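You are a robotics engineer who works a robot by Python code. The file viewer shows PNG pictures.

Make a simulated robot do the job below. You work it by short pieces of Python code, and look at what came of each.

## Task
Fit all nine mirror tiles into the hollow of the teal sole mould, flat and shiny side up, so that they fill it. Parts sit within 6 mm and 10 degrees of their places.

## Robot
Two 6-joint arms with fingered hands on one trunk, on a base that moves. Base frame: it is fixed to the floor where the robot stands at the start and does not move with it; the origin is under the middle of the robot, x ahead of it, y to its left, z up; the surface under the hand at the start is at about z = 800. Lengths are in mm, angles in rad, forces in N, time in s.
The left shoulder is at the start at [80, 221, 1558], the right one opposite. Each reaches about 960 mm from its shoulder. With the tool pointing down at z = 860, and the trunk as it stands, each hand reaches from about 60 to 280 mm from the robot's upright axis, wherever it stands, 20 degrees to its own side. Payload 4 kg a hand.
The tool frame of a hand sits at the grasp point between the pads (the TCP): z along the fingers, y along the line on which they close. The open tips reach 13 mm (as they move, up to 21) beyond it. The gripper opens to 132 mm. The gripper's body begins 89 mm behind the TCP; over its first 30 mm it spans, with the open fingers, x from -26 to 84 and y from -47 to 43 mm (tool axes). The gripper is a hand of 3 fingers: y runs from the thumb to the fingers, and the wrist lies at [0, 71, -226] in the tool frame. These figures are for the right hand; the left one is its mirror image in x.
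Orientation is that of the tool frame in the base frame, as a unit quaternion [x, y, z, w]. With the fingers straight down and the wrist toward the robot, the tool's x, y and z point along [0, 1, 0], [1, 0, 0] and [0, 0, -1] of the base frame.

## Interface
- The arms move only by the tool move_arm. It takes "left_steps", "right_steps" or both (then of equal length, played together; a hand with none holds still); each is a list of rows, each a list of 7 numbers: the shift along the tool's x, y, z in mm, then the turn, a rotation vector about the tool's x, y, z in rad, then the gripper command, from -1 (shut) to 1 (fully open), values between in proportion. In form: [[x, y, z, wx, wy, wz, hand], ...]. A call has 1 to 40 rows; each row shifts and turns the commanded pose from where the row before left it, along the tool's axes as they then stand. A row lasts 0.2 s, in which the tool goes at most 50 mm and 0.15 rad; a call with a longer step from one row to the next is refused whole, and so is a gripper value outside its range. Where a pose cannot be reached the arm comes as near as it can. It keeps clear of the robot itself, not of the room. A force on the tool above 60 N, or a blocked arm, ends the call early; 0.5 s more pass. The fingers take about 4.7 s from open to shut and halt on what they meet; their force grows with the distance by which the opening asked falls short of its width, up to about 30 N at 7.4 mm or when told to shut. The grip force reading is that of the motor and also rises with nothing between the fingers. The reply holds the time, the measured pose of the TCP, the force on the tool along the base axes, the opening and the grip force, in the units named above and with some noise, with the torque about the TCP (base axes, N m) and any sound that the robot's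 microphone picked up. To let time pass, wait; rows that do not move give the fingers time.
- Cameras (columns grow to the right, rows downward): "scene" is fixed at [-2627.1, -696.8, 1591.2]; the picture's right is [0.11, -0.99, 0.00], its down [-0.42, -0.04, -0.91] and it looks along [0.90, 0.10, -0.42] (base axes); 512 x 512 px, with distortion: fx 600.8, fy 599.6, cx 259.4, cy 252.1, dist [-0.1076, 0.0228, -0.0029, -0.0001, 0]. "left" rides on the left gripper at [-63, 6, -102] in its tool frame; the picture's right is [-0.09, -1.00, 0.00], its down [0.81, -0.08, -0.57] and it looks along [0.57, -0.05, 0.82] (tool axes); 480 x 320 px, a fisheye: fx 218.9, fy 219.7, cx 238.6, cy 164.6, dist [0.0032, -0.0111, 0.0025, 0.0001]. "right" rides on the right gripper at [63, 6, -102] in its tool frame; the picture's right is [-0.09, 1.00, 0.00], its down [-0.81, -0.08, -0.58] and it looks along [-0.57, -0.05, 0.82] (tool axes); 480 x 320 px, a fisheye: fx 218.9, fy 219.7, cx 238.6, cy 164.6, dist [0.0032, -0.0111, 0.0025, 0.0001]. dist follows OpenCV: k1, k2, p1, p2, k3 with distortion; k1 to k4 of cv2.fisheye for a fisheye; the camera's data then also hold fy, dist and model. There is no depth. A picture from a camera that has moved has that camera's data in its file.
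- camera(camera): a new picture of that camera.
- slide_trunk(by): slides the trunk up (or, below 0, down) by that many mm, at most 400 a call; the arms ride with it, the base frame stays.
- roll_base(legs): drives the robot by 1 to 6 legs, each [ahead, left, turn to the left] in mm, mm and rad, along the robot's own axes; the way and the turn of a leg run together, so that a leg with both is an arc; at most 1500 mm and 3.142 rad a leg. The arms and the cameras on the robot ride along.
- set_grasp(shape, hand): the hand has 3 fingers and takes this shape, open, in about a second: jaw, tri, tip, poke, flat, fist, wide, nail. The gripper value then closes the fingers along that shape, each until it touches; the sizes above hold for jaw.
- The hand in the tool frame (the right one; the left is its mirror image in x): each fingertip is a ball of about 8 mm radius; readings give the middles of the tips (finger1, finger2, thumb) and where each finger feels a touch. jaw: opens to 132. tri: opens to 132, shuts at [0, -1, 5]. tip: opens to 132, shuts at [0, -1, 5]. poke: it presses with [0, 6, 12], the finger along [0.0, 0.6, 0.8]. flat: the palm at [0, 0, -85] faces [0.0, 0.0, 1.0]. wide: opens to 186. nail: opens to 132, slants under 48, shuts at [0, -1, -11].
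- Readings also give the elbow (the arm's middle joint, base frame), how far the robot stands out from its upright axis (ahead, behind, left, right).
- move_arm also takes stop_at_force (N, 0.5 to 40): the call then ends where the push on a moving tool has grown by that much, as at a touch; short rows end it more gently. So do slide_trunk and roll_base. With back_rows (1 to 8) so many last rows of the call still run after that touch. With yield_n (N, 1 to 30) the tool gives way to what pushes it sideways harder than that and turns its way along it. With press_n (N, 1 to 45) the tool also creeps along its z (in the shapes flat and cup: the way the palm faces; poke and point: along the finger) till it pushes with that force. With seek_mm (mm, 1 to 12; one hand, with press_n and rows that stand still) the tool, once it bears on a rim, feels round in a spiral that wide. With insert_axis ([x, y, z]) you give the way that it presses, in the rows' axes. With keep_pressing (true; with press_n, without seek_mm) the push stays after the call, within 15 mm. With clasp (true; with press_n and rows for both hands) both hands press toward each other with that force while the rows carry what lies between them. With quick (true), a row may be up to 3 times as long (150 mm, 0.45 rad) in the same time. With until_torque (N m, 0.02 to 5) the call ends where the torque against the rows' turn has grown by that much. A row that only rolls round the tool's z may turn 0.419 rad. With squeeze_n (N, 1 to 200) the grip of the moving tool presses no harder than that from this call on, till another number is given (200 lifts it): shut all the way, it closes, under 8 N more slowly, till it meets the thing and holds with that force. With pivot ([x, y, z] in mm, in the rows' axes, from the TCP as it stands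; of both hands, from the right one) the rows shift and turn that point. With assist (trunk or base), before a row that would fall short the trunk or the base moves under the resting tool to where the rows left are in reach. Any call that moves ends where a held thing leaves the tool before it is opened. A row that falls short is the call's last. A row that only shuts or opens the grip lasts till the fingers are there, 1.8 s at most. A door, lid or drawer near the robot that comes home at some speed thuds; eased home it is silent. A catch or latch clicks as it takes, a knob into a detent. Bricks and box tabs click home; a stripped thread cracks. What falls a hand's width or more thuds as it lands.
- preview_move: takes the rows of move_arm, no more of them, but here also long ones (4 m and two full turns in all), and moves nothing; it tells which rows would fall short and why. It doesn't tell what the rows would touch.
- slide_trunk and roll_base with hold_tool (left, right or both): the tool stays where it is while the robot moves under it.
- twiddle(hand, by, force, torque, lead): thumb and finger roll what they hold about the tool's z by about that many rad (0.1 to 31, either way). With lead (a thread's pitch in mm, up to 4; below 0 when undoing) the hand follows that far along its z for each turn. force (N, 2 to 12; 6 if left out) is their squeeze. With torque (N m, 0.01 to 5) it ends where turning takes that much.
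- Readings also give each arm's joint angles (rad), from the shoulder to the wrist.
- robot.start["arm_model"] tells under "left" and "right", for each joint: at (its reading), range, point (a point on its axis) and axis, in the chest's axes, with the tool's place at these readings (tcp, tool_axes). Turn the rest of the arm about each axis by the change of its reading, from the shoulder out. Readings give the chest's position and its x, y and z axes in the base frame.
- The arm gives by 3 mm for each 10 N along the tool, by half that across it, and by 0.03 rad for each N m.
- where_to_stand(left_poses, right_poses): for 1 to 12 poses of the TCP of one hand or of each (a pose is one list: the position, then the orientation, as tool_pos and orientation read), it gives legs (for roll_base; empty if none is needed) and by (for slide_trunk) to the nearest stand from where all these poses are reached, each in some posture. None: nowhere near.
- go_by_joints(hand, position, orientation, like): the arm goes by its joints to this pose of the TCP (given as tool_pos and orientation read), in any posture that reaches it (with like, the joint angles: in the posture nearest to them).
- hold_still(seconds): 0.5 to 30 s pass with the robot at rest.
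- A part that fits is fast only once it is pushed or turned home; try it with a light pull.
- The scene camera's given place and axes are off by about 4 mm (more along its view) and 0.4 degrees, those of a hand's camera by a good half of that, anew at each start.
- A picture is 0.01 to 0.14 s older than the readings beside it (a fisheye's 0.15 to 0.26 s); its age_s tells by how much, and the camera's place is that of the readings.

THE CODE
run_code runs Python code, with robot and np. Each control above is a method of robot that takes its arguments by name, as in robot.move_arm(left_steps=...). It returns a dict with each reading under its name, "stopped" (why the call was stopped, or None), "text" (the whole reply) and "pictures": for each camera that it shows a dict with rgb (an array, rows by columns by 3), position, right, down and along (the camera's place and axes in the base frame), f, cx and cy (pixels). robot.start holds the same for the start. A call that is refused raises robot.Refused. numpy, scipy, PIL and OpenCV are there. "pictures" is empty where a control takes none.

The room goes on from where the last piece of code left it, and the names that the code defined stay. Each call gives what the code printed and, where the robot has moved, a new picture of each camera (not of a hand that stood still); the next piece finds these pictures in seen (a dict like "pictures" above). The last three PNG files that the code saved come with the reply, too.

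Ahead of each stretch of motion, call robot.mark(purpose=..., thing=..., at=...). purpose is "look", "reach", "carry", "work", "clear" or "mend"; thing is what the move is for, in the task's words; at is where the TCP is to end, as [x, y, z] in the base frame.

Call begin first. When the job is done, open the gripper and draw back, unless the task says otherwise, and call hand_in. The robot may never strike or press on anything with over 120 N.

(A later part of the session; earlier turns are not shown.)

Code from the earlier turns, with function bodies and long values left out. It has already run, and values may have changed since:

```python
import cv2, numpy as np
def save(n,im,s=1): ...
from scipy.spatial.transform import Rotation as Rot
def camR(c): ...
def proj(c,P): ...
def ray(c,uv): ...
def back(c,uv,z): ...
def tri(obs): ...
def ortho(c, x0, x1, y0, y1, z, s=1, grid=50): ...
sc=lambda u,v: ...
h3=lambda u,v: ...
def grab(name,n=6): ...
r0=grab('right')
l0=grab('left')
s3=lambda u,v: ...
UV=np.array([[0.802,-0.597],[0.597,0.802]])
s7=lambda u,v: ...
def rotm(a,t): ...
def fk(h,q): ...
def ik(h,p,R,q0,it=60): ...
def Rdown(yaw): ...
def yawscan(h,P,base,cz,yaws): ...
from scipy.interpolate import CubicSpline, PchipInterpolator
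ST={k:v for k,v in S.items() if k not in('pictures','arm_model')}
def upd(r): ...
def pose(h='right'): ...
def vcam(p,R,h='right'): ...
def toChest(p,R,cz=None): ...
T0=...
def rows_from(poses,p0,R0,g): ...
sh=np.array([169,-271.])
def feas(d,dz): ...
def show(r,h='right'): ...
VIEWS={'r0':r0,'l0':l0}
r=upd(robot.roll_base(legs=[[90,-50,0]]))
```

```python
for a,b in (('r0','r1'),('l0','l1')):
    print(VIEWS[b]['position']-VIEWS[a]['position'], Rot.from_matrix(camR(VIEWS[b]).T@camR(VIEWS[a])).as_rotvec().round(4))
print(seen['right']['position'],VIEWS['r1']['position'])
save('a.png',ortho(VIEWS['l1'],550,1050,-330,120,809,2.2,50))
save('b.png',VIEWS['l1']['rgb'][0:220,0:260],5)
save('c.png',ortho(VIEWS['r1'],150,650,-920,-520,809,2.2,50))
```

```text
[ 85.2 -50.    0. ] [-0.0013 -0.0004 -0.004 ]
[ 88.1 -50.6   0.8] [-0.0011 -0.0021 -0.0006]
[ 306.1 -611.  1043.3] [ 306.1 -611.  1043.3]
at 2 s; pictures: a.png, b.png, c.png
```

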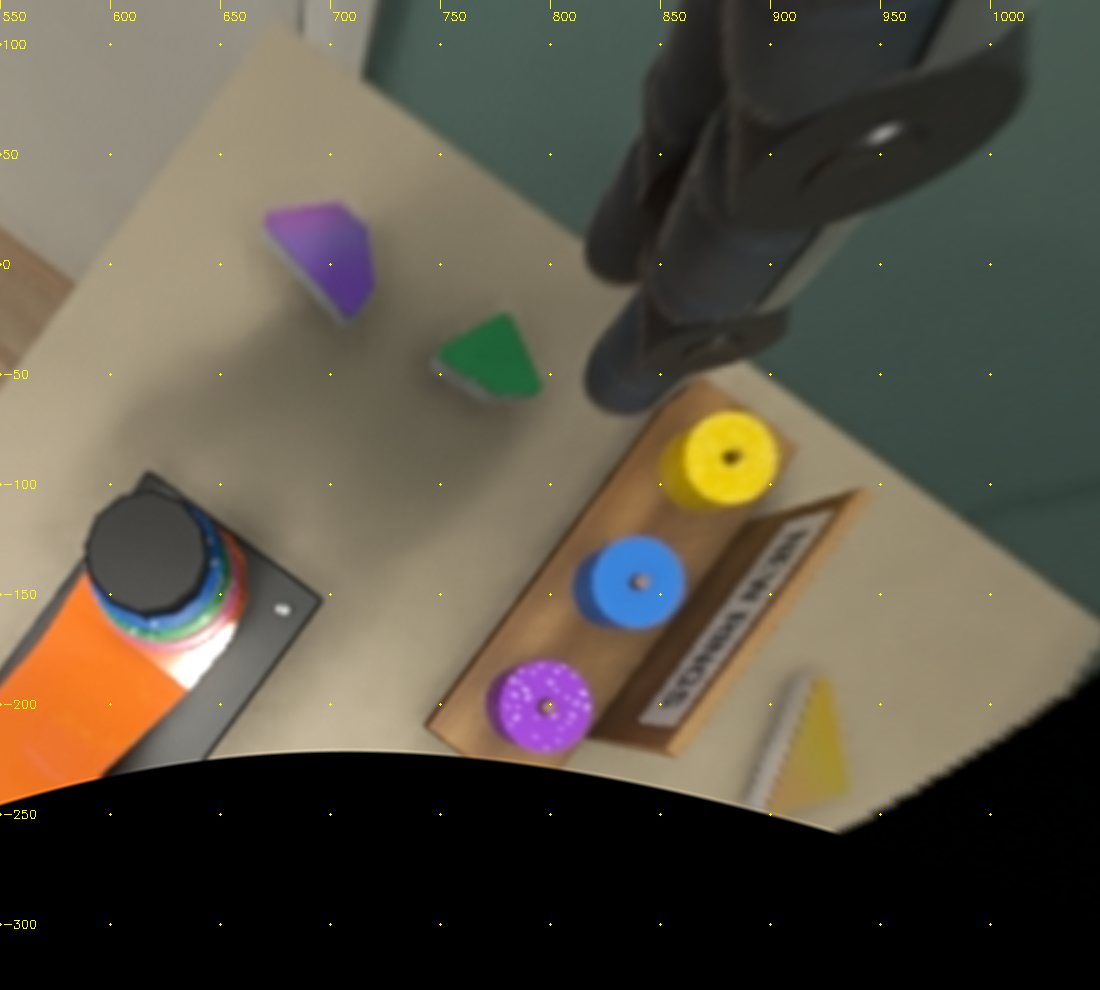

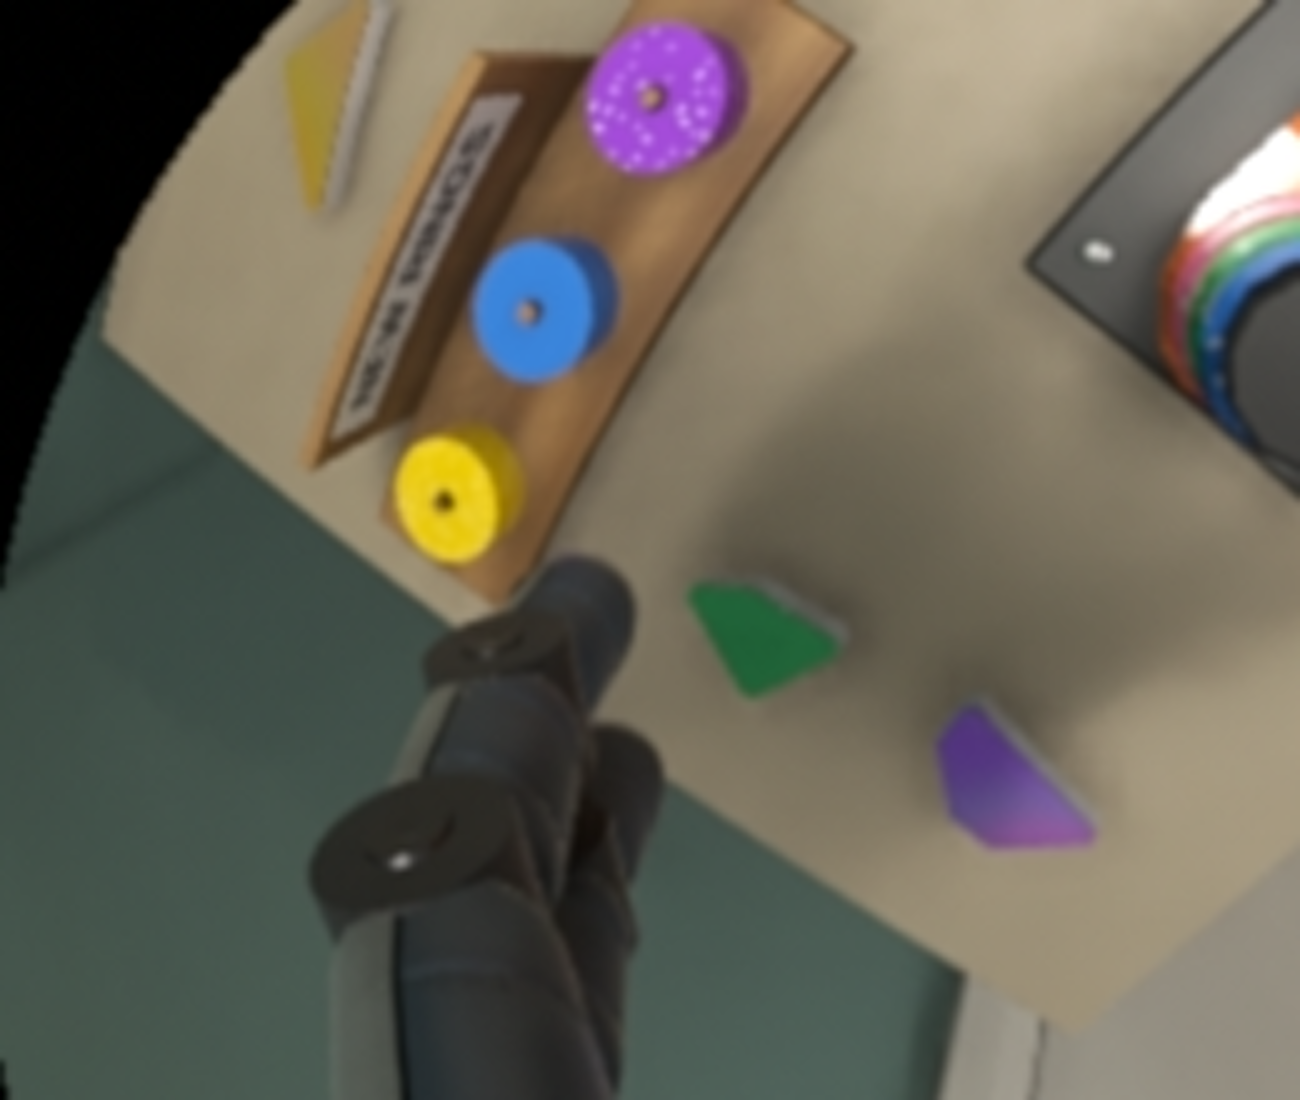

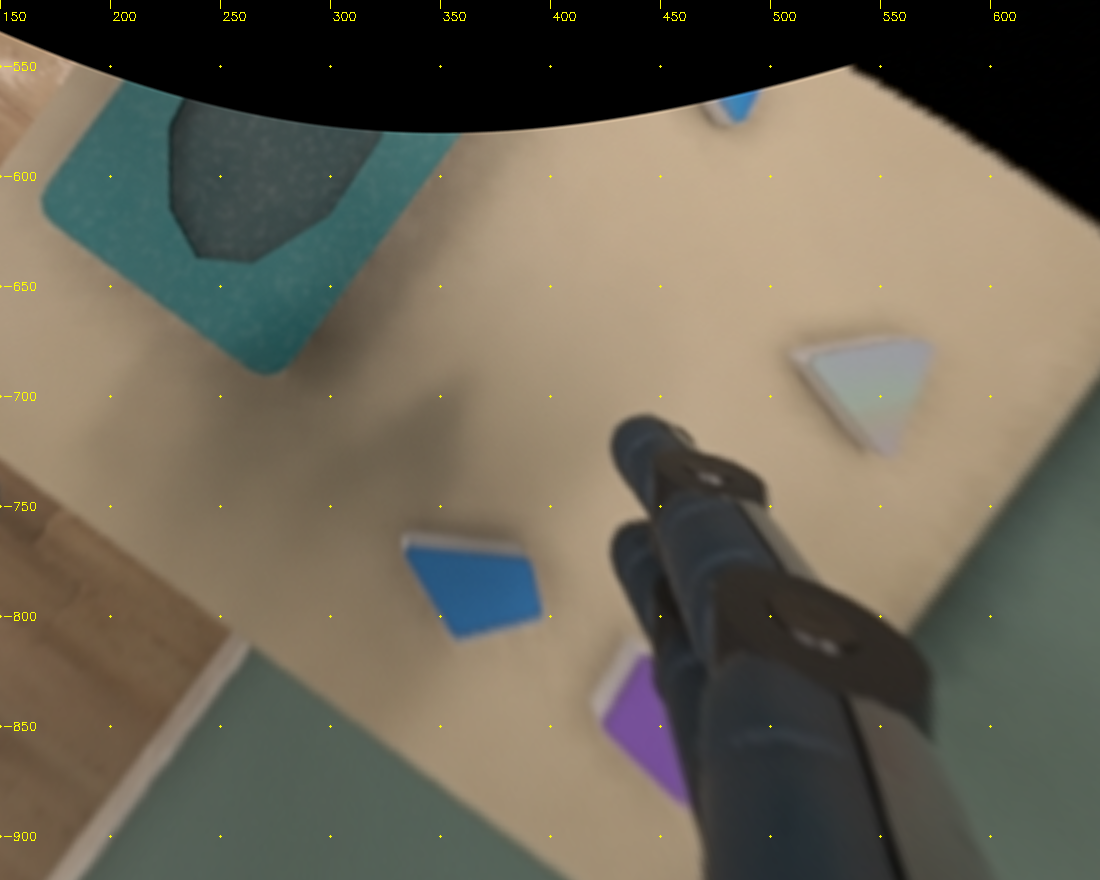

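```python
T0['I']=(918,-225); T0['G']=(365,-787); T0['H']=(455,-850); T0['F']=(547,-695)
def fromChest(p,R):
    C=np.array(ST['chest axes']).T; return C@p+np.array(ST['chest position']), C@R
def ease(n,k=0.3):
    t=np.linspace(0,1,401); v=np.minimum(1,np.minimum(t,1-t)/k+0.12); s=np.r_[0,np.cumsum((v[1:]+v[:-1])/2)]; s/=s[-1]
    return np.interp(np.arange(1,n+1)/n,t,s)
def retime(f,vmax=42,wmax=0.135,n=None):
    us=np.linspace(0,1,201); ps=[f(u) for u in us]
    d=np.array([max(np.linalg.norm(b[0]-a[0])/vmax,Rot.from_matrix(a[1].T@b[1]).magnitude()/wmax) for a,b in zip(ps,ps[1:])])+1e-9
    s=np.r_[0,np.cumsum(d)]; L=s[-1]
    if n is None:
        n=max(1,int(np.ceil(L)))
        while np.diff(np.r_[0,ease(n,min(.5,2.5/n))]).max()*L>1: n+=1
    return [f(np.interp(x*L,s,us)) for x in ease(n,min(.5,2.5/n))]
def yawof(R): return np.degrees(np.arctan2(R[1,1]+R[0,0]*-1,R[0,1]+R[1,0]))
def spline(wps,h='right',start=None):
    # wps: (pos,yaw[,tilt rotvec in base]) ; yaw unwrapped
    p,R=start if start is not None else pose(h); y0=yawof(R)
    y0+=360*round((YAW[0]-y0)/360)
    t0=Rot.from_matrix(R@Rdown(y0).T).as_rotvec()
    X=np.array([[*p,y0,*t0]]+[[*w[0],w[1],*(w[2] if len(w)>2 else (0,0,0))] for w in wps],float)
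    d=np.maximum(np.linalg.norm(np.diff(X[:,:3],axis=0),axis=1)/42,np.abs(np.diff(X[:,3]))/7.7)+1e-3
    u=np.r_[0,np.cumsum(d)]/d.sum(); I=PchipInterpolator(u,X)
    def f(t):
        x=I(t); return x[:3],Rot.from_rotvec(x[4:]).as_matrix()@Rdown(x[3])
    return f
YAW=[0.]
qL=np.array(ST['left_joint angles']); qP=np.array([0.1,-0.15,0,1.45,0.1,-1.75,0.3])
print(fromChest(*fk('left',qP)[:2]), fk('left',qP)[2])
fL=lambda u: fromChest(*fk('left',qL+(qP-qL)*np.array([u**1.5,u,u,u,u,u,u]))[:2])
pl=retime(fL); n=len(pl); print(n,[p[0].round() for p in pl])
pr=retime(spline([((392,-770,945),28)]),n=n)
LR=rows_from(pl,*fL(0),1); RR=rows_from(pr,*pose(),1)
print(robot.preview_move(left_steps=LR,right_steps=RR)['text'])
```

```text
(array([450.45286611, 202.72387161, 818.83894064]), array([[-0.38416128,  0.89992245,  0.20635296],
       [ 0.92261724,  0.36576451,  0.12246808],
       [ 0.03473188,  0.23743083, -0.97079292]])) [[ 7.61000000e+01  2.23700000e+02  1.03500000e+02]
 [ 7.62586721e+01  2.23564576e+02 -1.00031291e-01]
 [ 5.98697134e+01  2.21630661e+02 -1.11373802e+02]
 [ 5.87423839e+01  2.21029766e+02 -3.76619439e+02]
 [ 1.53693411e+02  2.30469055e+02 -4.42179582e+02]
 [ 3.76858281e+02  2.52779386e+02 -5.03930207e+02]
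 [ 3.47491611e+02  2.42795699e+02 -5.66694963e+02]]
13 [array([ 644., -113.,  978.]), array([637., -96., 956.]), array([628., -69., 930.]), array([618., -39., 907.]), array([606.,  -7., 886.]), array([592.,  25., 869.]), array([576.,  57., 854.]), array([557.,  90., 842.]), array([535., 121., 832.]), array([510., 150., 825.]), array([482., 177., 820.]), array([461., 195., 819.]), array([450., 203., 819.])]
every row is in reach
left fingertips at the last pose, as now bent (base frame): [[524.0, 217.0, 830.0], [515.0, 239.0, 831.0], [385.0, 174.0, 797.0]]
right fingertips at the last pose, as now bent (base frame): [[451.0, -724.0, 940.0], [462.0, -745.0, 940.0], [325.0, -805.0, 941.0]]
at 2 s; pictures: scene
```

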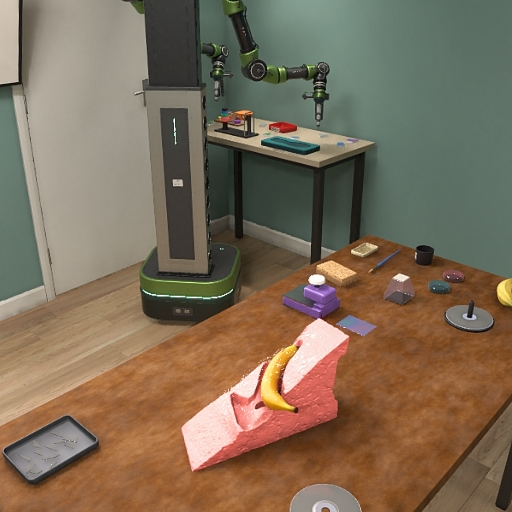

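```python
qP=np.array([0.05,-0.45,0,2.2,0.1,-1.92,0.3])
pP,RP=fromChest(*fk('left',qP)[:2]); print(pP,RP.round(2),fk('left',qP)[2][3])
p0,R0=pose('left'); rv=Rot.from_matrix(R0.T@RP).as_rotvec()
fL=lambda u:(p0+(pP-p0)*u, R0@Rot.from_rotvec(rv*(1-(1-u)**3)).as_matrix())
pl=retime(fL); n=len(pl); print(n,[p[0].round() for p in pl])
q=qL
for p in pl:
    q,e=ik('left',*toChest(*p),q); print(q.round(2),round(e,3))
pr=retime(spline([((392,-770,945),28)]),n=n)
LR=rows_from(pl,*fL(0),1); RR=rows_from(pr,*pose(),1)
print(robot.preview_move(left_steps=LR,right_steps=RR)['text'])
```

```text
[430.97148675 187.34080771 997.2641433 ] [[-0.32  0.82  0.47]
 [ 0.95  0.3   0.12]
 [-0.05  0.49 -0.87]] [ -51.67013033  216.46562349 -354.59009195]
12 [array([ 645., -115.,  988.]), array([633., -98., 988.]), array([614., -70., 989.]), array([591., -38., 990.]), array([568.,  -6., 991.]), array([545.,  26., 992.]), array([523.,  58., 993.]), array([500.,  90., 994.]), array([477., 122., 995.]), array([455., 154., 996.]), array([438., 177., 997.]), array([431., 187., 997.])]
[-0.48  0.73  0.    0.68  0.33 -2.    0.56] 0.0
[-0.48  0.57  0.    0.98  0.33 -2.01  0.63] 0.051
[-0.47  0.4   0.    1.27  0.31 -2.01  0.71] 0.064
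[-0.46  0.24  0.    1.51  0.27 -2.01  0.75] 0.04
[-0.44  0.11  0.    1.68  0.23 -2.01  0.76] 0.005
[-0.4  -0.01  0.    1.81  0.2  -1.98  0.75] 0.0
[-0.36 -0.12  0.    1.92  0.18 -1.96  0.71] 0.0
[-0.29 -0.21  0.    2.02  0.16 -1.94  0.65] 0.0
[-0.2  -0.3   0.    2.09  0.14 -1.93  0.57] 0.0
[-0.09 -0.38  0.    2.15  0.13 -1.93  0.45] 0.0
[ 0.   -0.43  0.    2.19  0.11 -1.92  0.35] 0.0
[ 0.05 -0.45  0.    2.2   0.1  -1.92  0.3 ] 0.0
left hand would fall short: row 2, 3, 4, 5, 6, 7, 8, 9, 10, 11, 12 (row 2: joint 5 at its end (1 is at the shoulder); short by 20.0 mm and 0.087 rad; another posture of the arm reaches the last pose; with assist the robot looks for a place from which the rows are in reach)
left fingertips at the last pose, as now bent (base frame): [[499.0, 200.0, 1029.0], [491.0, 223.0, 1028.0], [372.0, 167.0, 957.0]]
right fingertips at the last pose, as now bent (base frame): [[451.0, -724.0, 940.0], [463.0, -745.0, 940.0], [325.0, -805.0, 941.0]]
at 2 s; pictures: scene
```

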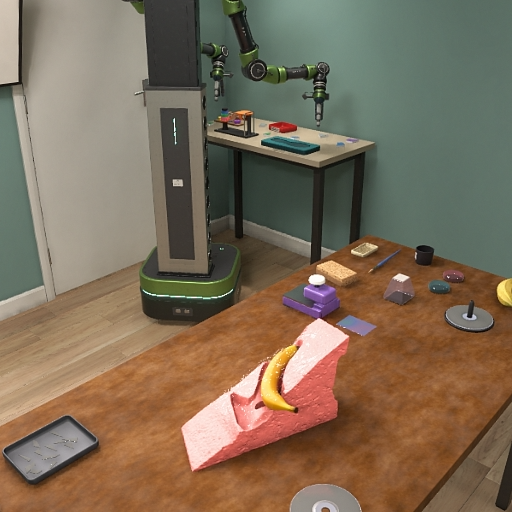

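```python
def ikpos(h,p,q):
    q=np.array(q,float)
    for _ in range(40):
        P,Q,pts,axs=fk(h,q); J=np.cross(axs,P-pts).T[:,[0,1,3]]; e=p-P
        if np.linalg.norm(e)<.02: break
        q[[0,1,3]]+=np.clip(np.linalg.solve(J,e),-.2,.2)
    return q
qP=np.array([0.05,-0.45,0,2.2,0.1,-1.85,0.3]); a=fk('left',qL)[0]; b=toChest([435,190,1010],np.eye(3))[0]
fL=lambda u: fromChest(*fk('left',ikpos('left',a+(b-a)*u,qL+(qP-qL)*u))[:2])
pl=retime(fL); n=len(pl); print([(p[0]+p[1]@[0,-75,4]).round() for p in pl])
pr=retime(spline([((392,-770,945),28)]),n=n)
LR=rows_from(pl,*fL(0),1); RR=rows_from(pr,*pose(),1)
pv=robot.preview_move(left_steps=LR,right_steps=RR)['text']; print(pv)
def look(k,n=6):
    c=grab('right',n); c['st']=dict(ST); VIEWS[k]=c; return c
if pv.startswith('every'):
    robot.mark(purpose='look',thing='mirror tiles',at=[392,-770,945])
    r=upd(robot.move_arm(left_steps=LR,right_steps=RR)); YAW[0]=28; show(r); show(r,'left')
    c=look('r2'); save('a.png',ortho(c,300,620,-920,-640,809,3.5,50))
```

```text
[array([ 569., -113.,  988.]), array([557., -95., 995.]), array([ 543.,  -74., 1002.]), array([ 543.,  -74., 1002.]), array([ 542.,  -74., 1002.]), array([ 542.,  -73., 1002.]), array([548., -76., 960.]), array([535., -56., 959.]), array([513., -24., 958.]), array([491.,   9., 958.]), array([469.,  41., 959.]), array([447.,  74., 960.]), array([424., 105., 961.]), array([402., 136., 963.]), array([386., 158., 965.]), array([379., 167., 965.])]
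left hand would fall short: row 7, 8, 9, 10, 11, 12, 13, 14, 15, 16 (row 7: joint 5 at its end (1 is at the shoulder); short by 2.0 mm and 0.628 rad; another posture of the arm reaches the last pose; with assist the robot looks for a place from which the rows are in reach)
left fingertips at the last pose, as now bent (base frame): [[501.0, 200.0, 1046.0], [493.0, 223.0, 1045.0], [381.0, 165.0, 965.0]]
right fingertips at the last pose, as now bent (base frame): [[451.0, -724.0, 940.0], [463.0, -746.0, 940.0], [326.0, -805.0, 941.0]]
at 2 s; pictures: scene
```

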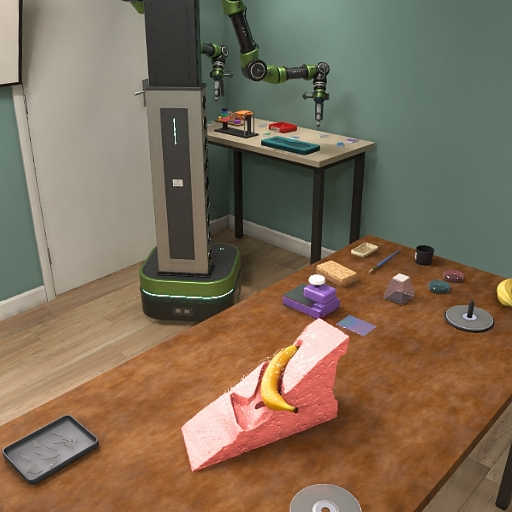

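```python
def ikw(h,p,q):
    q=np.array(q,float)
    for _ in range(40):
        P,Q,pts,axs=fk(h,q); P=pts[5]; J=np.cross(axs,P-pts).T[:,[0,1,3]]; e=p-P
        if np.linalg.norm(e)<.02: break
        q[[0,1,3]]+=np.clip(np.linalg.solve(J,e),-.2,.2)
    return q
qP=np.array([0.05,-0.45,0,2.22,0.1,-1.88,0.3]); a=fk('left',qL)[2][5]; b=fk('left',qP)[2][5]
fL=lambda u: fromChest(*fk('left',ikw('left',a+(b-a)*u+[0,0,40*u*(1-u)],qL+(qP-qL)*u))[:2])
pl=retime(fL); n=len(pl); th=np.array([(p[0]+p[1]@[0,-75,4]) for p in pl]); print(th.round())
pr=retime(spline([((392,-770,945),28)]),n=n)
LR=rows_from(pl,*fL(0),1); RR=rows_from(pr,*pose(),1)
pv=robot.preview_move(left_steps=LR,right_steps=RR)['text']; print(pv)
if pv.startswith('every') and th[:,2].min()>955:
    robot.mark(purpose='look',thing='mirror tiles',at=[392,-770,945])
    r=upd(robot.move_arm(left_steps=LR,right_steps=RR)); YAW[0]=28; show(r); show(r,'left')
    c=look('r2'); save('a.png',ortho(c,300,620,-920,-640,809,3.5,50))
```

```text
[[ 578. -118.  980.]
 [ 585. -116.  972.]
 [ 587. -102.  965.]
 [ 578.  -75.  963.]
 [ 560.  -42.  965.]
 [ 540.  -10.  966.]
 [ 517.   22.  967.]
 [ 494.   53.  968.]
 [ 469.   83.  968.]
 [ 442.  112.  967.]
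 [ 416.  139.  966.]
 [ 396.  158.  964.]
 [ 387.  166.  964.]]
every row is in reach
left fingertips at the last pose, as now bent (base frame): [[511.0, 197.0, 1043.0], [503.0, 220.0, 1041.0], [389.0, 164.0, 963.0]]
right fingertips at the last pose, as now bent (base frame): [[451.0, -724.0, 940.0], [462.0, -745.0, 940.0], [325.0, -805.0, 941.0]]
t 6.1 stopped: None | pos [ 392.3 -769.5  943.7] yaw 27.8 z [-0.006  0.001 -1.   ] F [-0.3, 0.3, 0.4] open 131.4 grip 0.0 chest [90.2, -53.0, 1558.3]
t 6.1 stopped: None | pos [ 445.4  185.9 1005.8] yaw 20.8 z [ 0.524  0.124 -0.843] F [-0.3, 0.8, -0.2] open 131.9 grip 0.2 chest [90.2, -53.0, 1558.3]
at 6 s; pictures: scene, right, left, a.png
```

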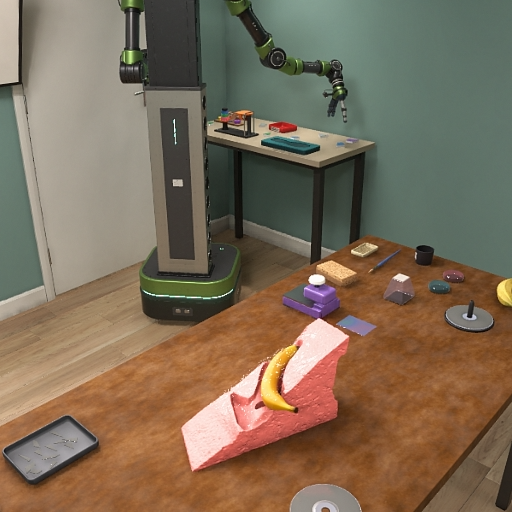

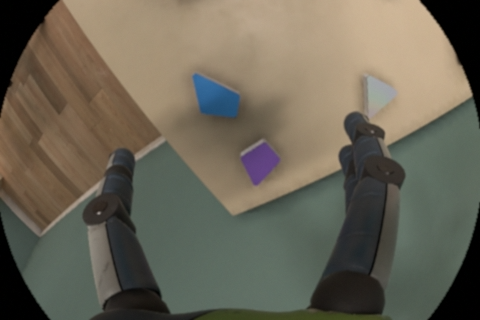

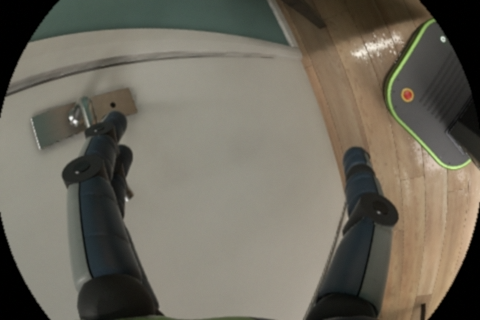

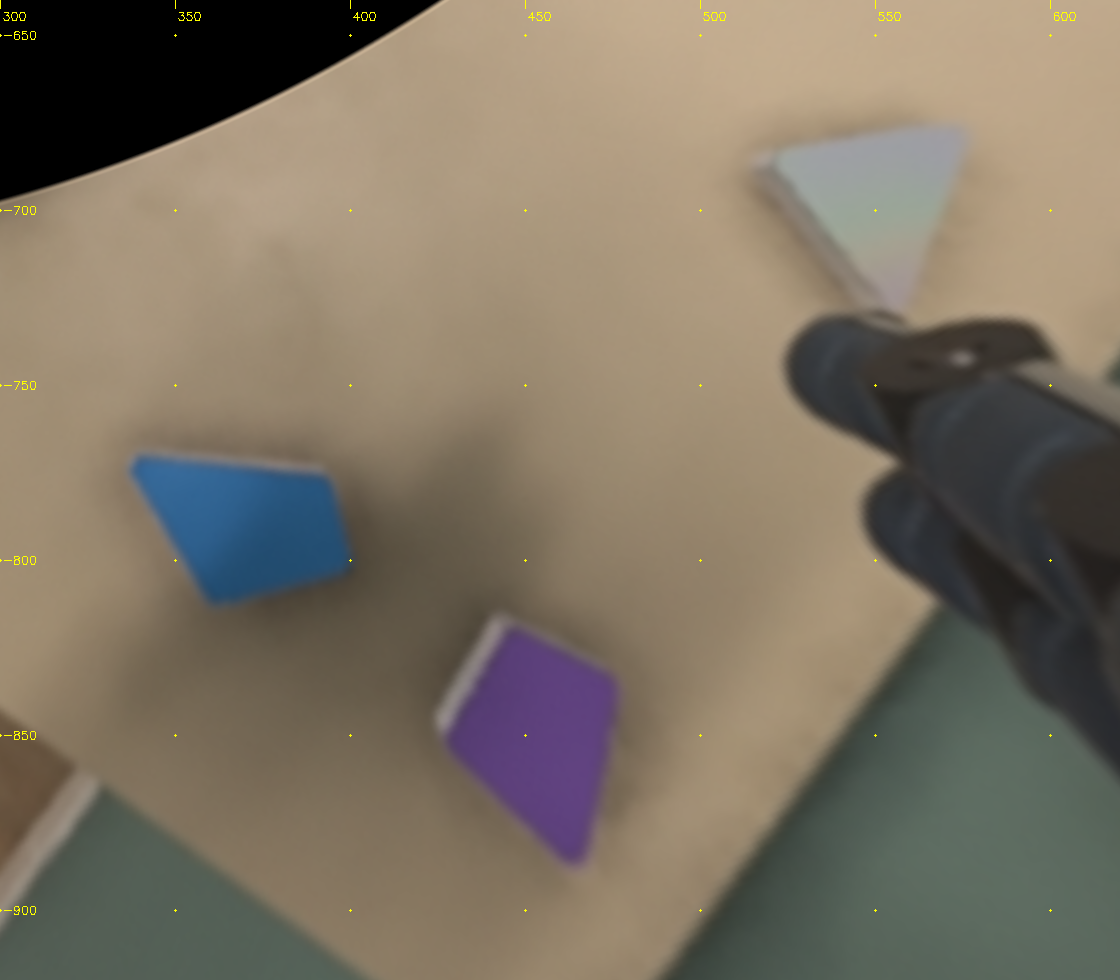

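```python
VIEWS['l2']=dict(seen['left']); c=VIEWS['l2']
for uv in [(88,115),(127,198),(35,132),(135,100)]:
    d=ray(c,uv)[0]; n3=np.r_[UV[1],0]
    for vv in (625,570):
        print(uv,vv,(c['position']+d*(vv-n3@c['position'])/(n3@d)).round())
for uv in [(303,60),(335,170)]:
    w=back(c,uv,0)[0]; print(UV@w[:2])
print('left tips uv',UV@[511,197],UV@[503,220])
def go(wps,g=1,run=True,vmax=42,wmax=0.135,n=None,**kw):
    ps=retime(spline(wps),vmax,wmax,n); RR=rows_from(ps,*pose(),g)
    pv=robot.preview_move(right_steps=RR)['text']
    if not pv.startswith('every') or not run:
        print('NOT RUN',len(RR),pv); return None
    r=upd(robot.move_arm(right_steps=RR,**kw)); YAW[0]=wps[-1][1]; show(r); return r
robot.mark(purpose='look',thing='hollow of the teal sole mould',at=[338,-540,955])
r=go([((338,-540,955),50)])
c=look('r3'); save('a.png',ortho(c,160,500,-700,-360,825,3.2,50)); save('b.png',ortho(c,420,860,-620,-260,809,2.6,50))
```

```text
(88, 115) 625 [ 653.  293. 1003.]
(88, 115) 570 [ 607.  259. 1022.]
(127, 198) 625 [555. 366. 998.]
(127, 198) 570 [ 528.  318. 1018.]
(35, 132) 625 [ 656.  291. 1080.]
(35, 132) 570 [ 610.  257. 1084.]
(135, 100) 625 [654. 293. 924.]
(135, 100) 570 [608. 258. 958.]
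[410.82984217 613.44547396]
[-187.24843415  641.49665781]
left tips uv [292.213 463.061] [272.066 476.731]
t 8.9 stopped: None | pos [ 337.7 -543.1  955.8] yaw 50.0 z [ 0.005 -0.004 -1.   ] F [-1.0, 1.0, -0.4] open 131.4 grip 0.0 chest [91.1, -51.7, 1559.6]
at 9 s; pictures: scene, right, a.png, b.png
```

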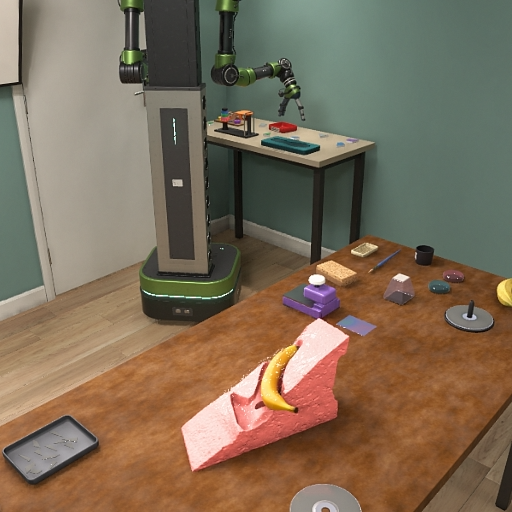

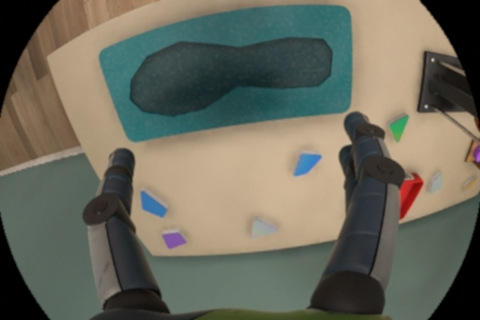

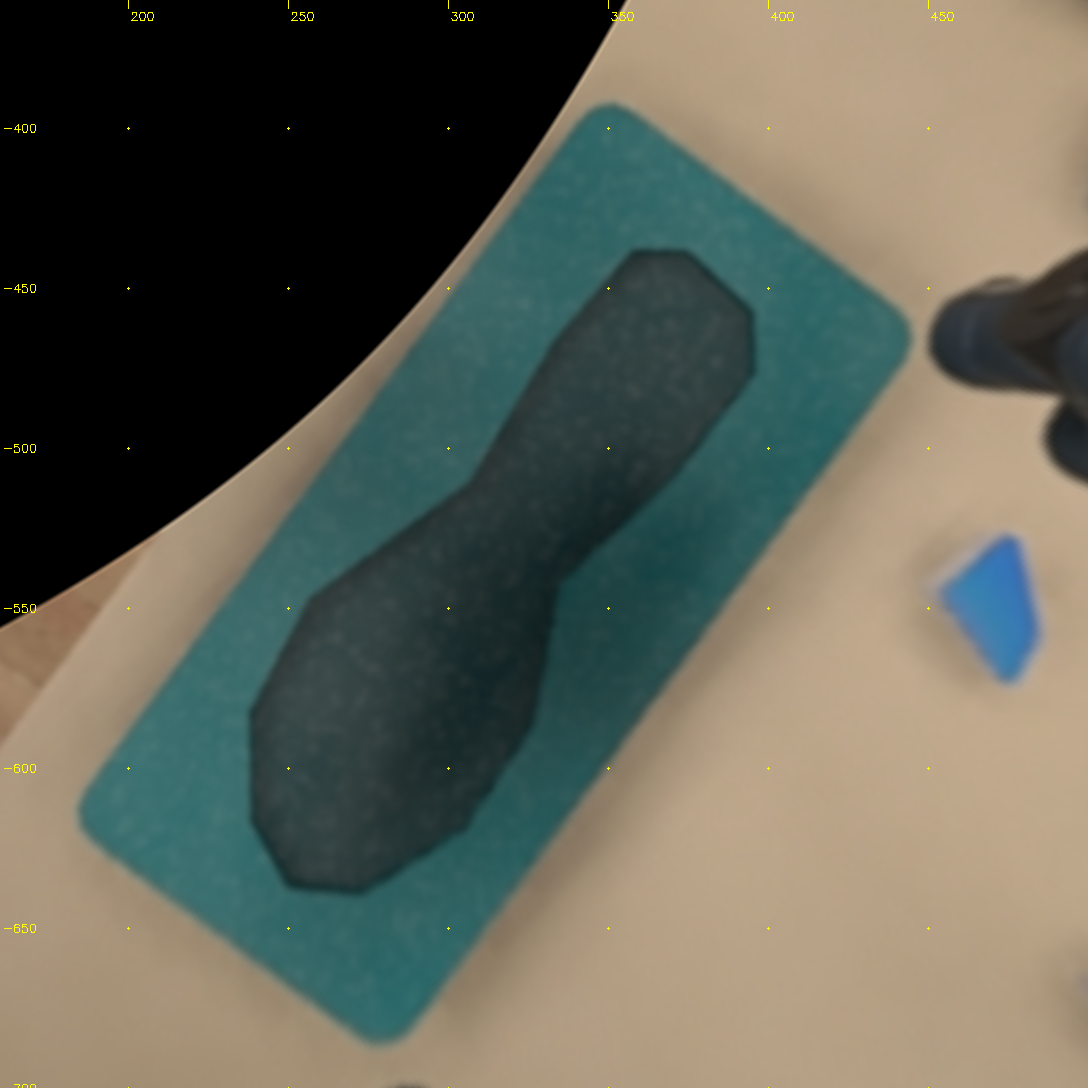

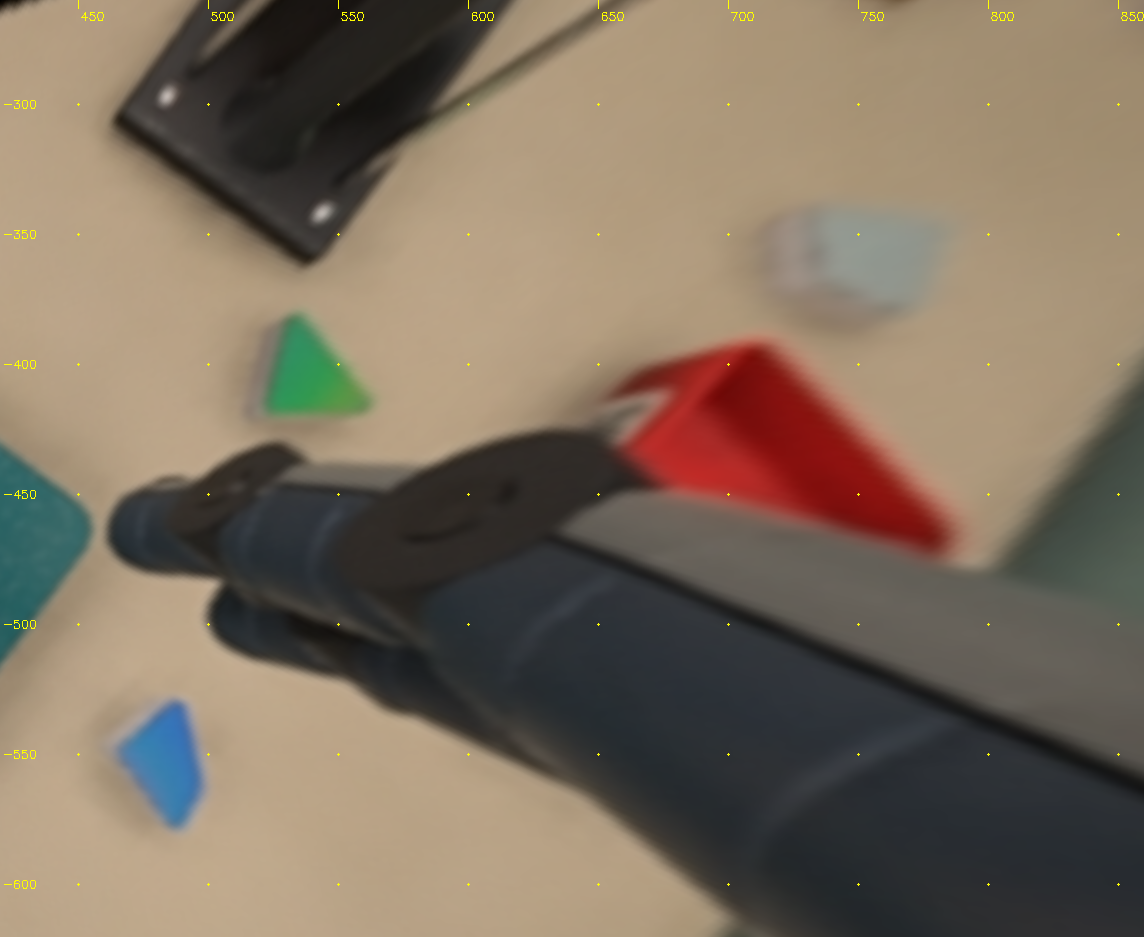

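```python
T0.update(A=(698,2),B=(773,-42),C=(758,-358),D=(540,-402),E=(482,-553),F=(548,-700),G=(368,-790),H=(452,-852),I=(917,-222))
def crop(k,t,z=809,w=45,s=4,grid=20):
    c=VIEWS[k] if isinstance(k,str) else k
    x,y=T0[t] if isinstance(t,str) else t; im=ortho(c,x-w,x+w,y-w,y+w,z,s,grid)[:2*w*s,:2*w*s].copy()
    if isinstance(t,str) and isinstance(k,str): cv2.putText(im,t+' '+k,(40,2*w*s-8),0,.6,(255,255,255),1)
    return im
def sheet(ims,n):
    ims=list(ims)
    while len(ims)%n: ims.append(ims[0]*0)
    return np.vstack([np.hstack(ims[i:i+n]) for i in range(0,len(ims),n)])
save('a.png',sheet([crop(k,t) for k,t in [('l1','A'),('l1','B'),('r3','C'),('r3','D'),('r3','E'),('r1','F'),('r2','G'),('r2','H'),('l1','I')]],3))
save('b.png',sheet([crop(k,t) for k,t in [('l0','A'),('l0','B'),('r3','F'),('r0','F'),('r0','E'),('r2','F'),('r1','G'),('r3','H'),('r3','I')]],3))
```

```text
at 9 s; pictures: a.png, b.png
```

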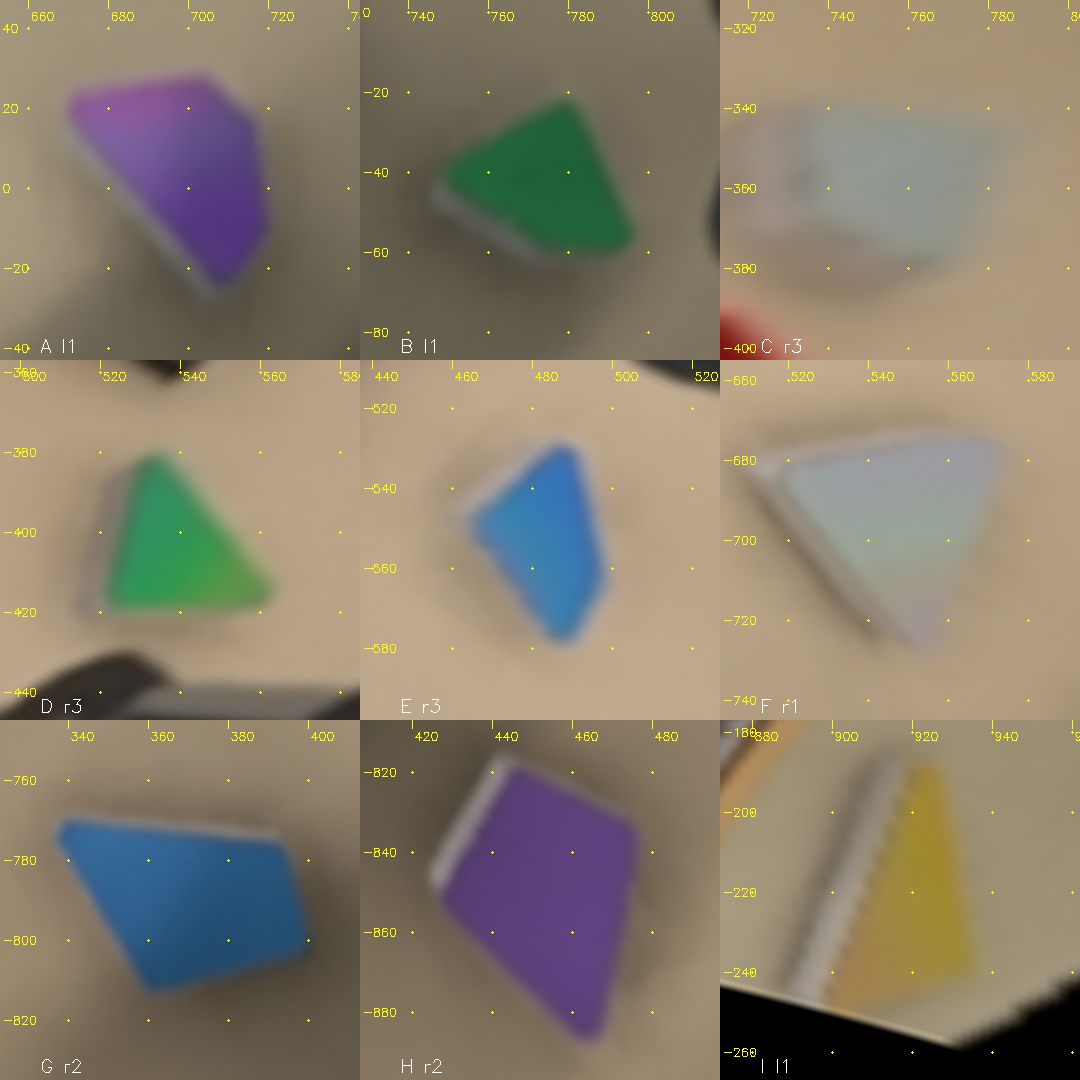

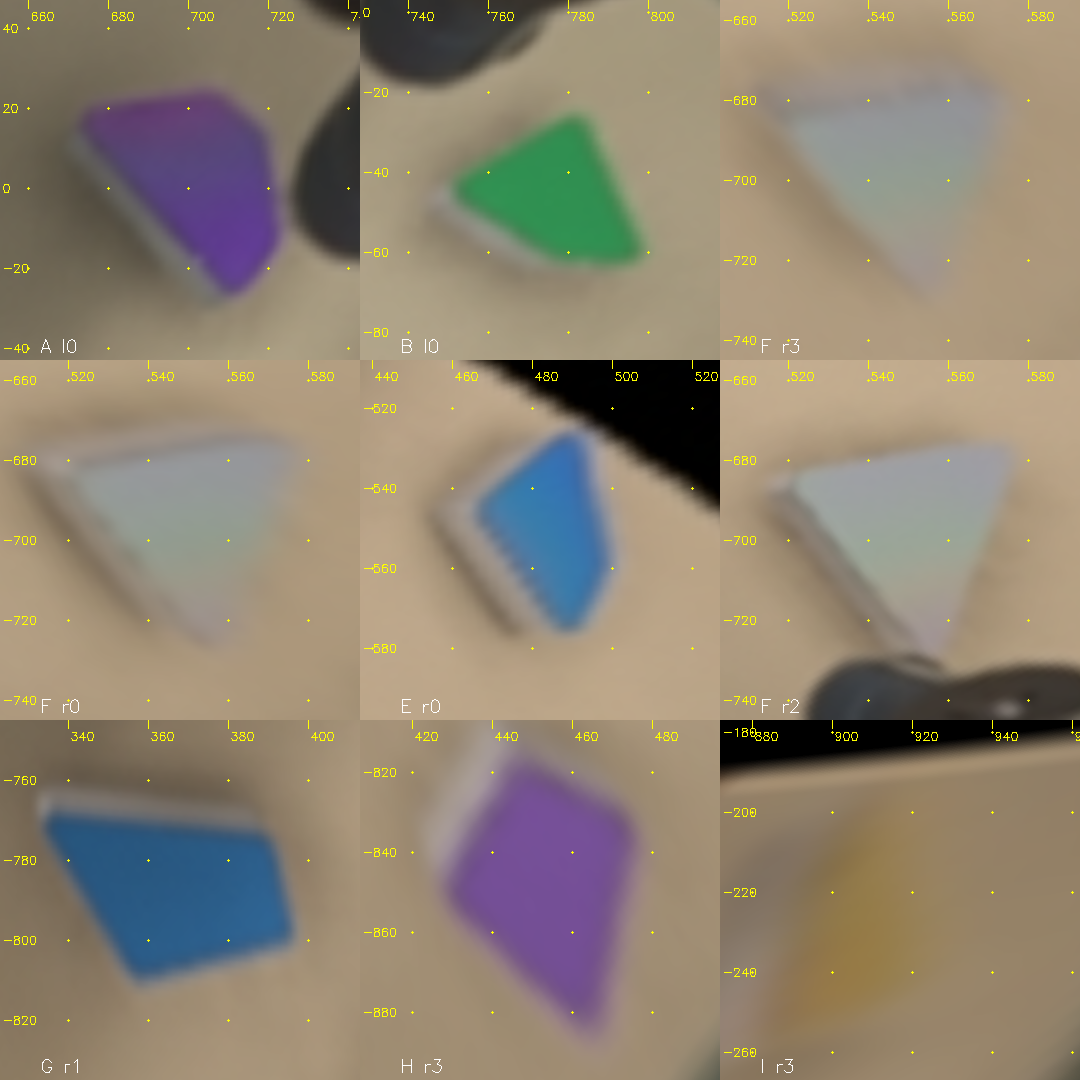

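```python
from scipy.ndimage import map_coordinates, gaussian_filter1d
from scipy.optimize import least_squares, minimize
raw=dict(A=[(55,100),(205,73),(255,120),(271,230),(224,294)],
B=[(435,177),(571,94),(642,252),(545,255)],
C=[(805,108),(1022,122),(958,268),(868,240),(810,212)],
D=[(148,440),(288,605),(103,608)],
E=[(468,520),(572,432),(606,580),(565,657)],
F=[(772,470),(1014,430),(928,668)],
G=[(48,819),(286,842),(312,950),(150,995)],
H=[(512,763),(641,827),(597,1053),(438,903)],
I=[(930,725),(978,975),(815,1025)])
def area(P): P=np.asarray(P); return 0.5*np.sum(P[:,0]*np.roll(P[:,1],-1)-P[:,1]*np.roll(P[:,0],-1))
def ccw(P): P=np.array(P,float); return P if area(P)>0 else P[::-1].copy()
def cen(P):
    Q=np.roll(P,-1,0); w=P[:,0]*Q[:,1]-P[:,1]*Q[:,0]; return ((P+Q)*w[:,None]).sum(0)/(3*w.sum())
POLY0={}
for i,k in enumerate('ABCDEFGHI'):
    p=np.array(raw[k],float)-[360*(i%3),360*(i//3)]
    POLY0[k]=ccw(np.c_[T0[k][0]-45+p[:,0]/4,T0[k][1]+45-p[:,1]/4])
hp=np.array([(634,249),(688,251),(753,311),(756,375),(675,478),(558,586),(534,722),(466,831),(360,894),(288,887),(251,819),(249,713),(311,598),(470,483),(553,343)],float)
HOL0=ccw(np.c_[160+hp[:,0]/3.2,-360-hp[:,1]/3.2])
def sample(c,P3):
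    uv=proj(c,P3); im=c.get('rgbf',c['rgb']).astype(np.float32)
    return np.stack([map_coordinates(im[...,i],[uv[...,1],uv[...,0]],order=1,mode='nearest') for i in range(3)],-1)
def edgepts(c,P,z,rng=3,trim=5,step=1.5):
    out=[]
    for i in range(len(P)):
        a,b=P[i],P[(i+1)%len(P)]; L=np.linalg.norm(b-a); t=(b-a)/L; n=np.array([t[1],-t[0]]); tr=min(trim+L*.06,L*.28)
        ss=np.arange(tr,L-tr,step); os_=np.arange(-rng-2,rng+2.01,.1)
        X=a+ss[:,None,None]*t+os_[None,:,None]*n
        V=sample(c,np.concatenate([X,np.full(X.shape[:2]+(1,),z)],-1))
        G=gaussian_filter1d(V,6,axis=1,order=1); Gm=G.mean(0); j0=np.argmax(np.linalg.norm(Gm,axis=1)*np.exp(-(os_/rng)**2/2)*(abs(os_)<=rng))
        g=G@(Gm[j0]/np.linalg.norm(Gm[j0])); g=g*(abs(os_-os_[j0])<2.5)
        w=np.maximum(g-0.5*g.max(1,keepdims=True),0); o=(w*os_).sum(1)/np.maximum(w.sum(1),1e-9)
        out.append(a+ss[:,None]*t+o[:,None]*n)
    return out
def refine(c,P,z,it=3,rng=3,trim=5):
    for _ in range(it):
        ls=[]
        for pts in edgepts(c,P,z,rng,trim):
            v=cv2.fitLine(pts.astype(np.float32),cv2.DIST_HUBER,0.3,.001,.001).ravel().astype(float); n=np.array([v[1],-v[0]]); ls.append((n,n@v[2:]))
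        P=np.array([np.linalg.solve([ls[i-1][0],ls[i][0]],[ls[i-1][1],ls[i][1]]) for i in range(len(P))]); rng=2
    return P
def desc(P):
    E=np.roll(P,-1,0)-P; an=np.degrees(np.arctan2(E[:,1],E[:,0]))
    return ' '.join(f'<{180-(an[i]-an[i-1]+180)%360+180:.0f}> {np.linalg.norm(E[i]):.1f}' for i in range(len(P)))+f'  area {area(P):.0f}'
def draw(im,P,ctr,w=45,s=4,col=(255,0,0),closed=True):
    P=np.asarray(P); q=np.c_[(P[:,0]-ctr[0]+w)*s,(ctr[1]+w-P[:,1])*s]; cv2.polylines(im,[(q*16).astype(np.int32)],closed,col,1,cv2.LINE_AA,4); return im
BV=dict(A='l1',B='l1',C='r3',D='r3',E='r3',F='r2',G='r2',H='r2',I='l1')
POLY={};ims=[]
for k in BV:
    POLY[k]=refine(VIEWS[BV[k]],POLY0[k],809) if k!='C' else POLY0[k]
    print(k,desc(POLY[k])); ims.append(draw(crop(BV[k],k),POLY[k],T0[k]))
HOL=refine(VIEWS['r3'],HOL0,825,trim=2); print(desc(HOL)); print(sum(area(p) for p in POLY.values()), sum(np.linalg.norm(np.roll(p,1,0)-p,axis=1).sum() for p in POLY.values()))
save('a.png',sheet(ims,3)); save('b.png',draw(crop('r3',(315,-540),825,130,4,50),HOL,(315,-540),130,4))
try:
    import shapely; print('shapely')
except Exception as e: print(e)
```

```text
A <78> 18.6 <138> 27.5 <140> 17.4 <129> 40.4 <55> 66.5  area 1589
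B <155> 25.1 <60> 44.2 <85> 41.7 <60> 34.5  area 1105
C <119> 16.1 <172> 23.6 <96> 39.9 <70> 54.4 <84> 26.0  area 1518
D <78> 46.9 <49> 56.9 <53> 43.9  area 1005
E <64> 21.9 <139> 37.9 <61> 34.8 <96> 40.9  area 979
F <60> 61.8 <60> 61.5 <60> 62.1  area 1652
G <106> 42.0 <91> 27.7 <110> 60.5 <53> 51.0  area 1816
H <104> 56.4 <58> 57.8 <105> 36.4 <94> 39.0  area 2088
I <50> 44.1 <98> 63.6 <32> 82.4  area 1390
<170> 51.1 <203> 62.0 <154> 40.7 <151> 34.3 <152> 24.1 <124> 23.5 <142> 37.6 <157> 39.4 <156> 45.6 <217> 47.9 <170> 42.4 <139> 19.8 <136> 28.0 <138> 17.2 <130> 38.0  area 13492
13141.184339482072 1505.3935201873705
No module named 'shapely'
at 9 s; pictures: a.png, b.png
```

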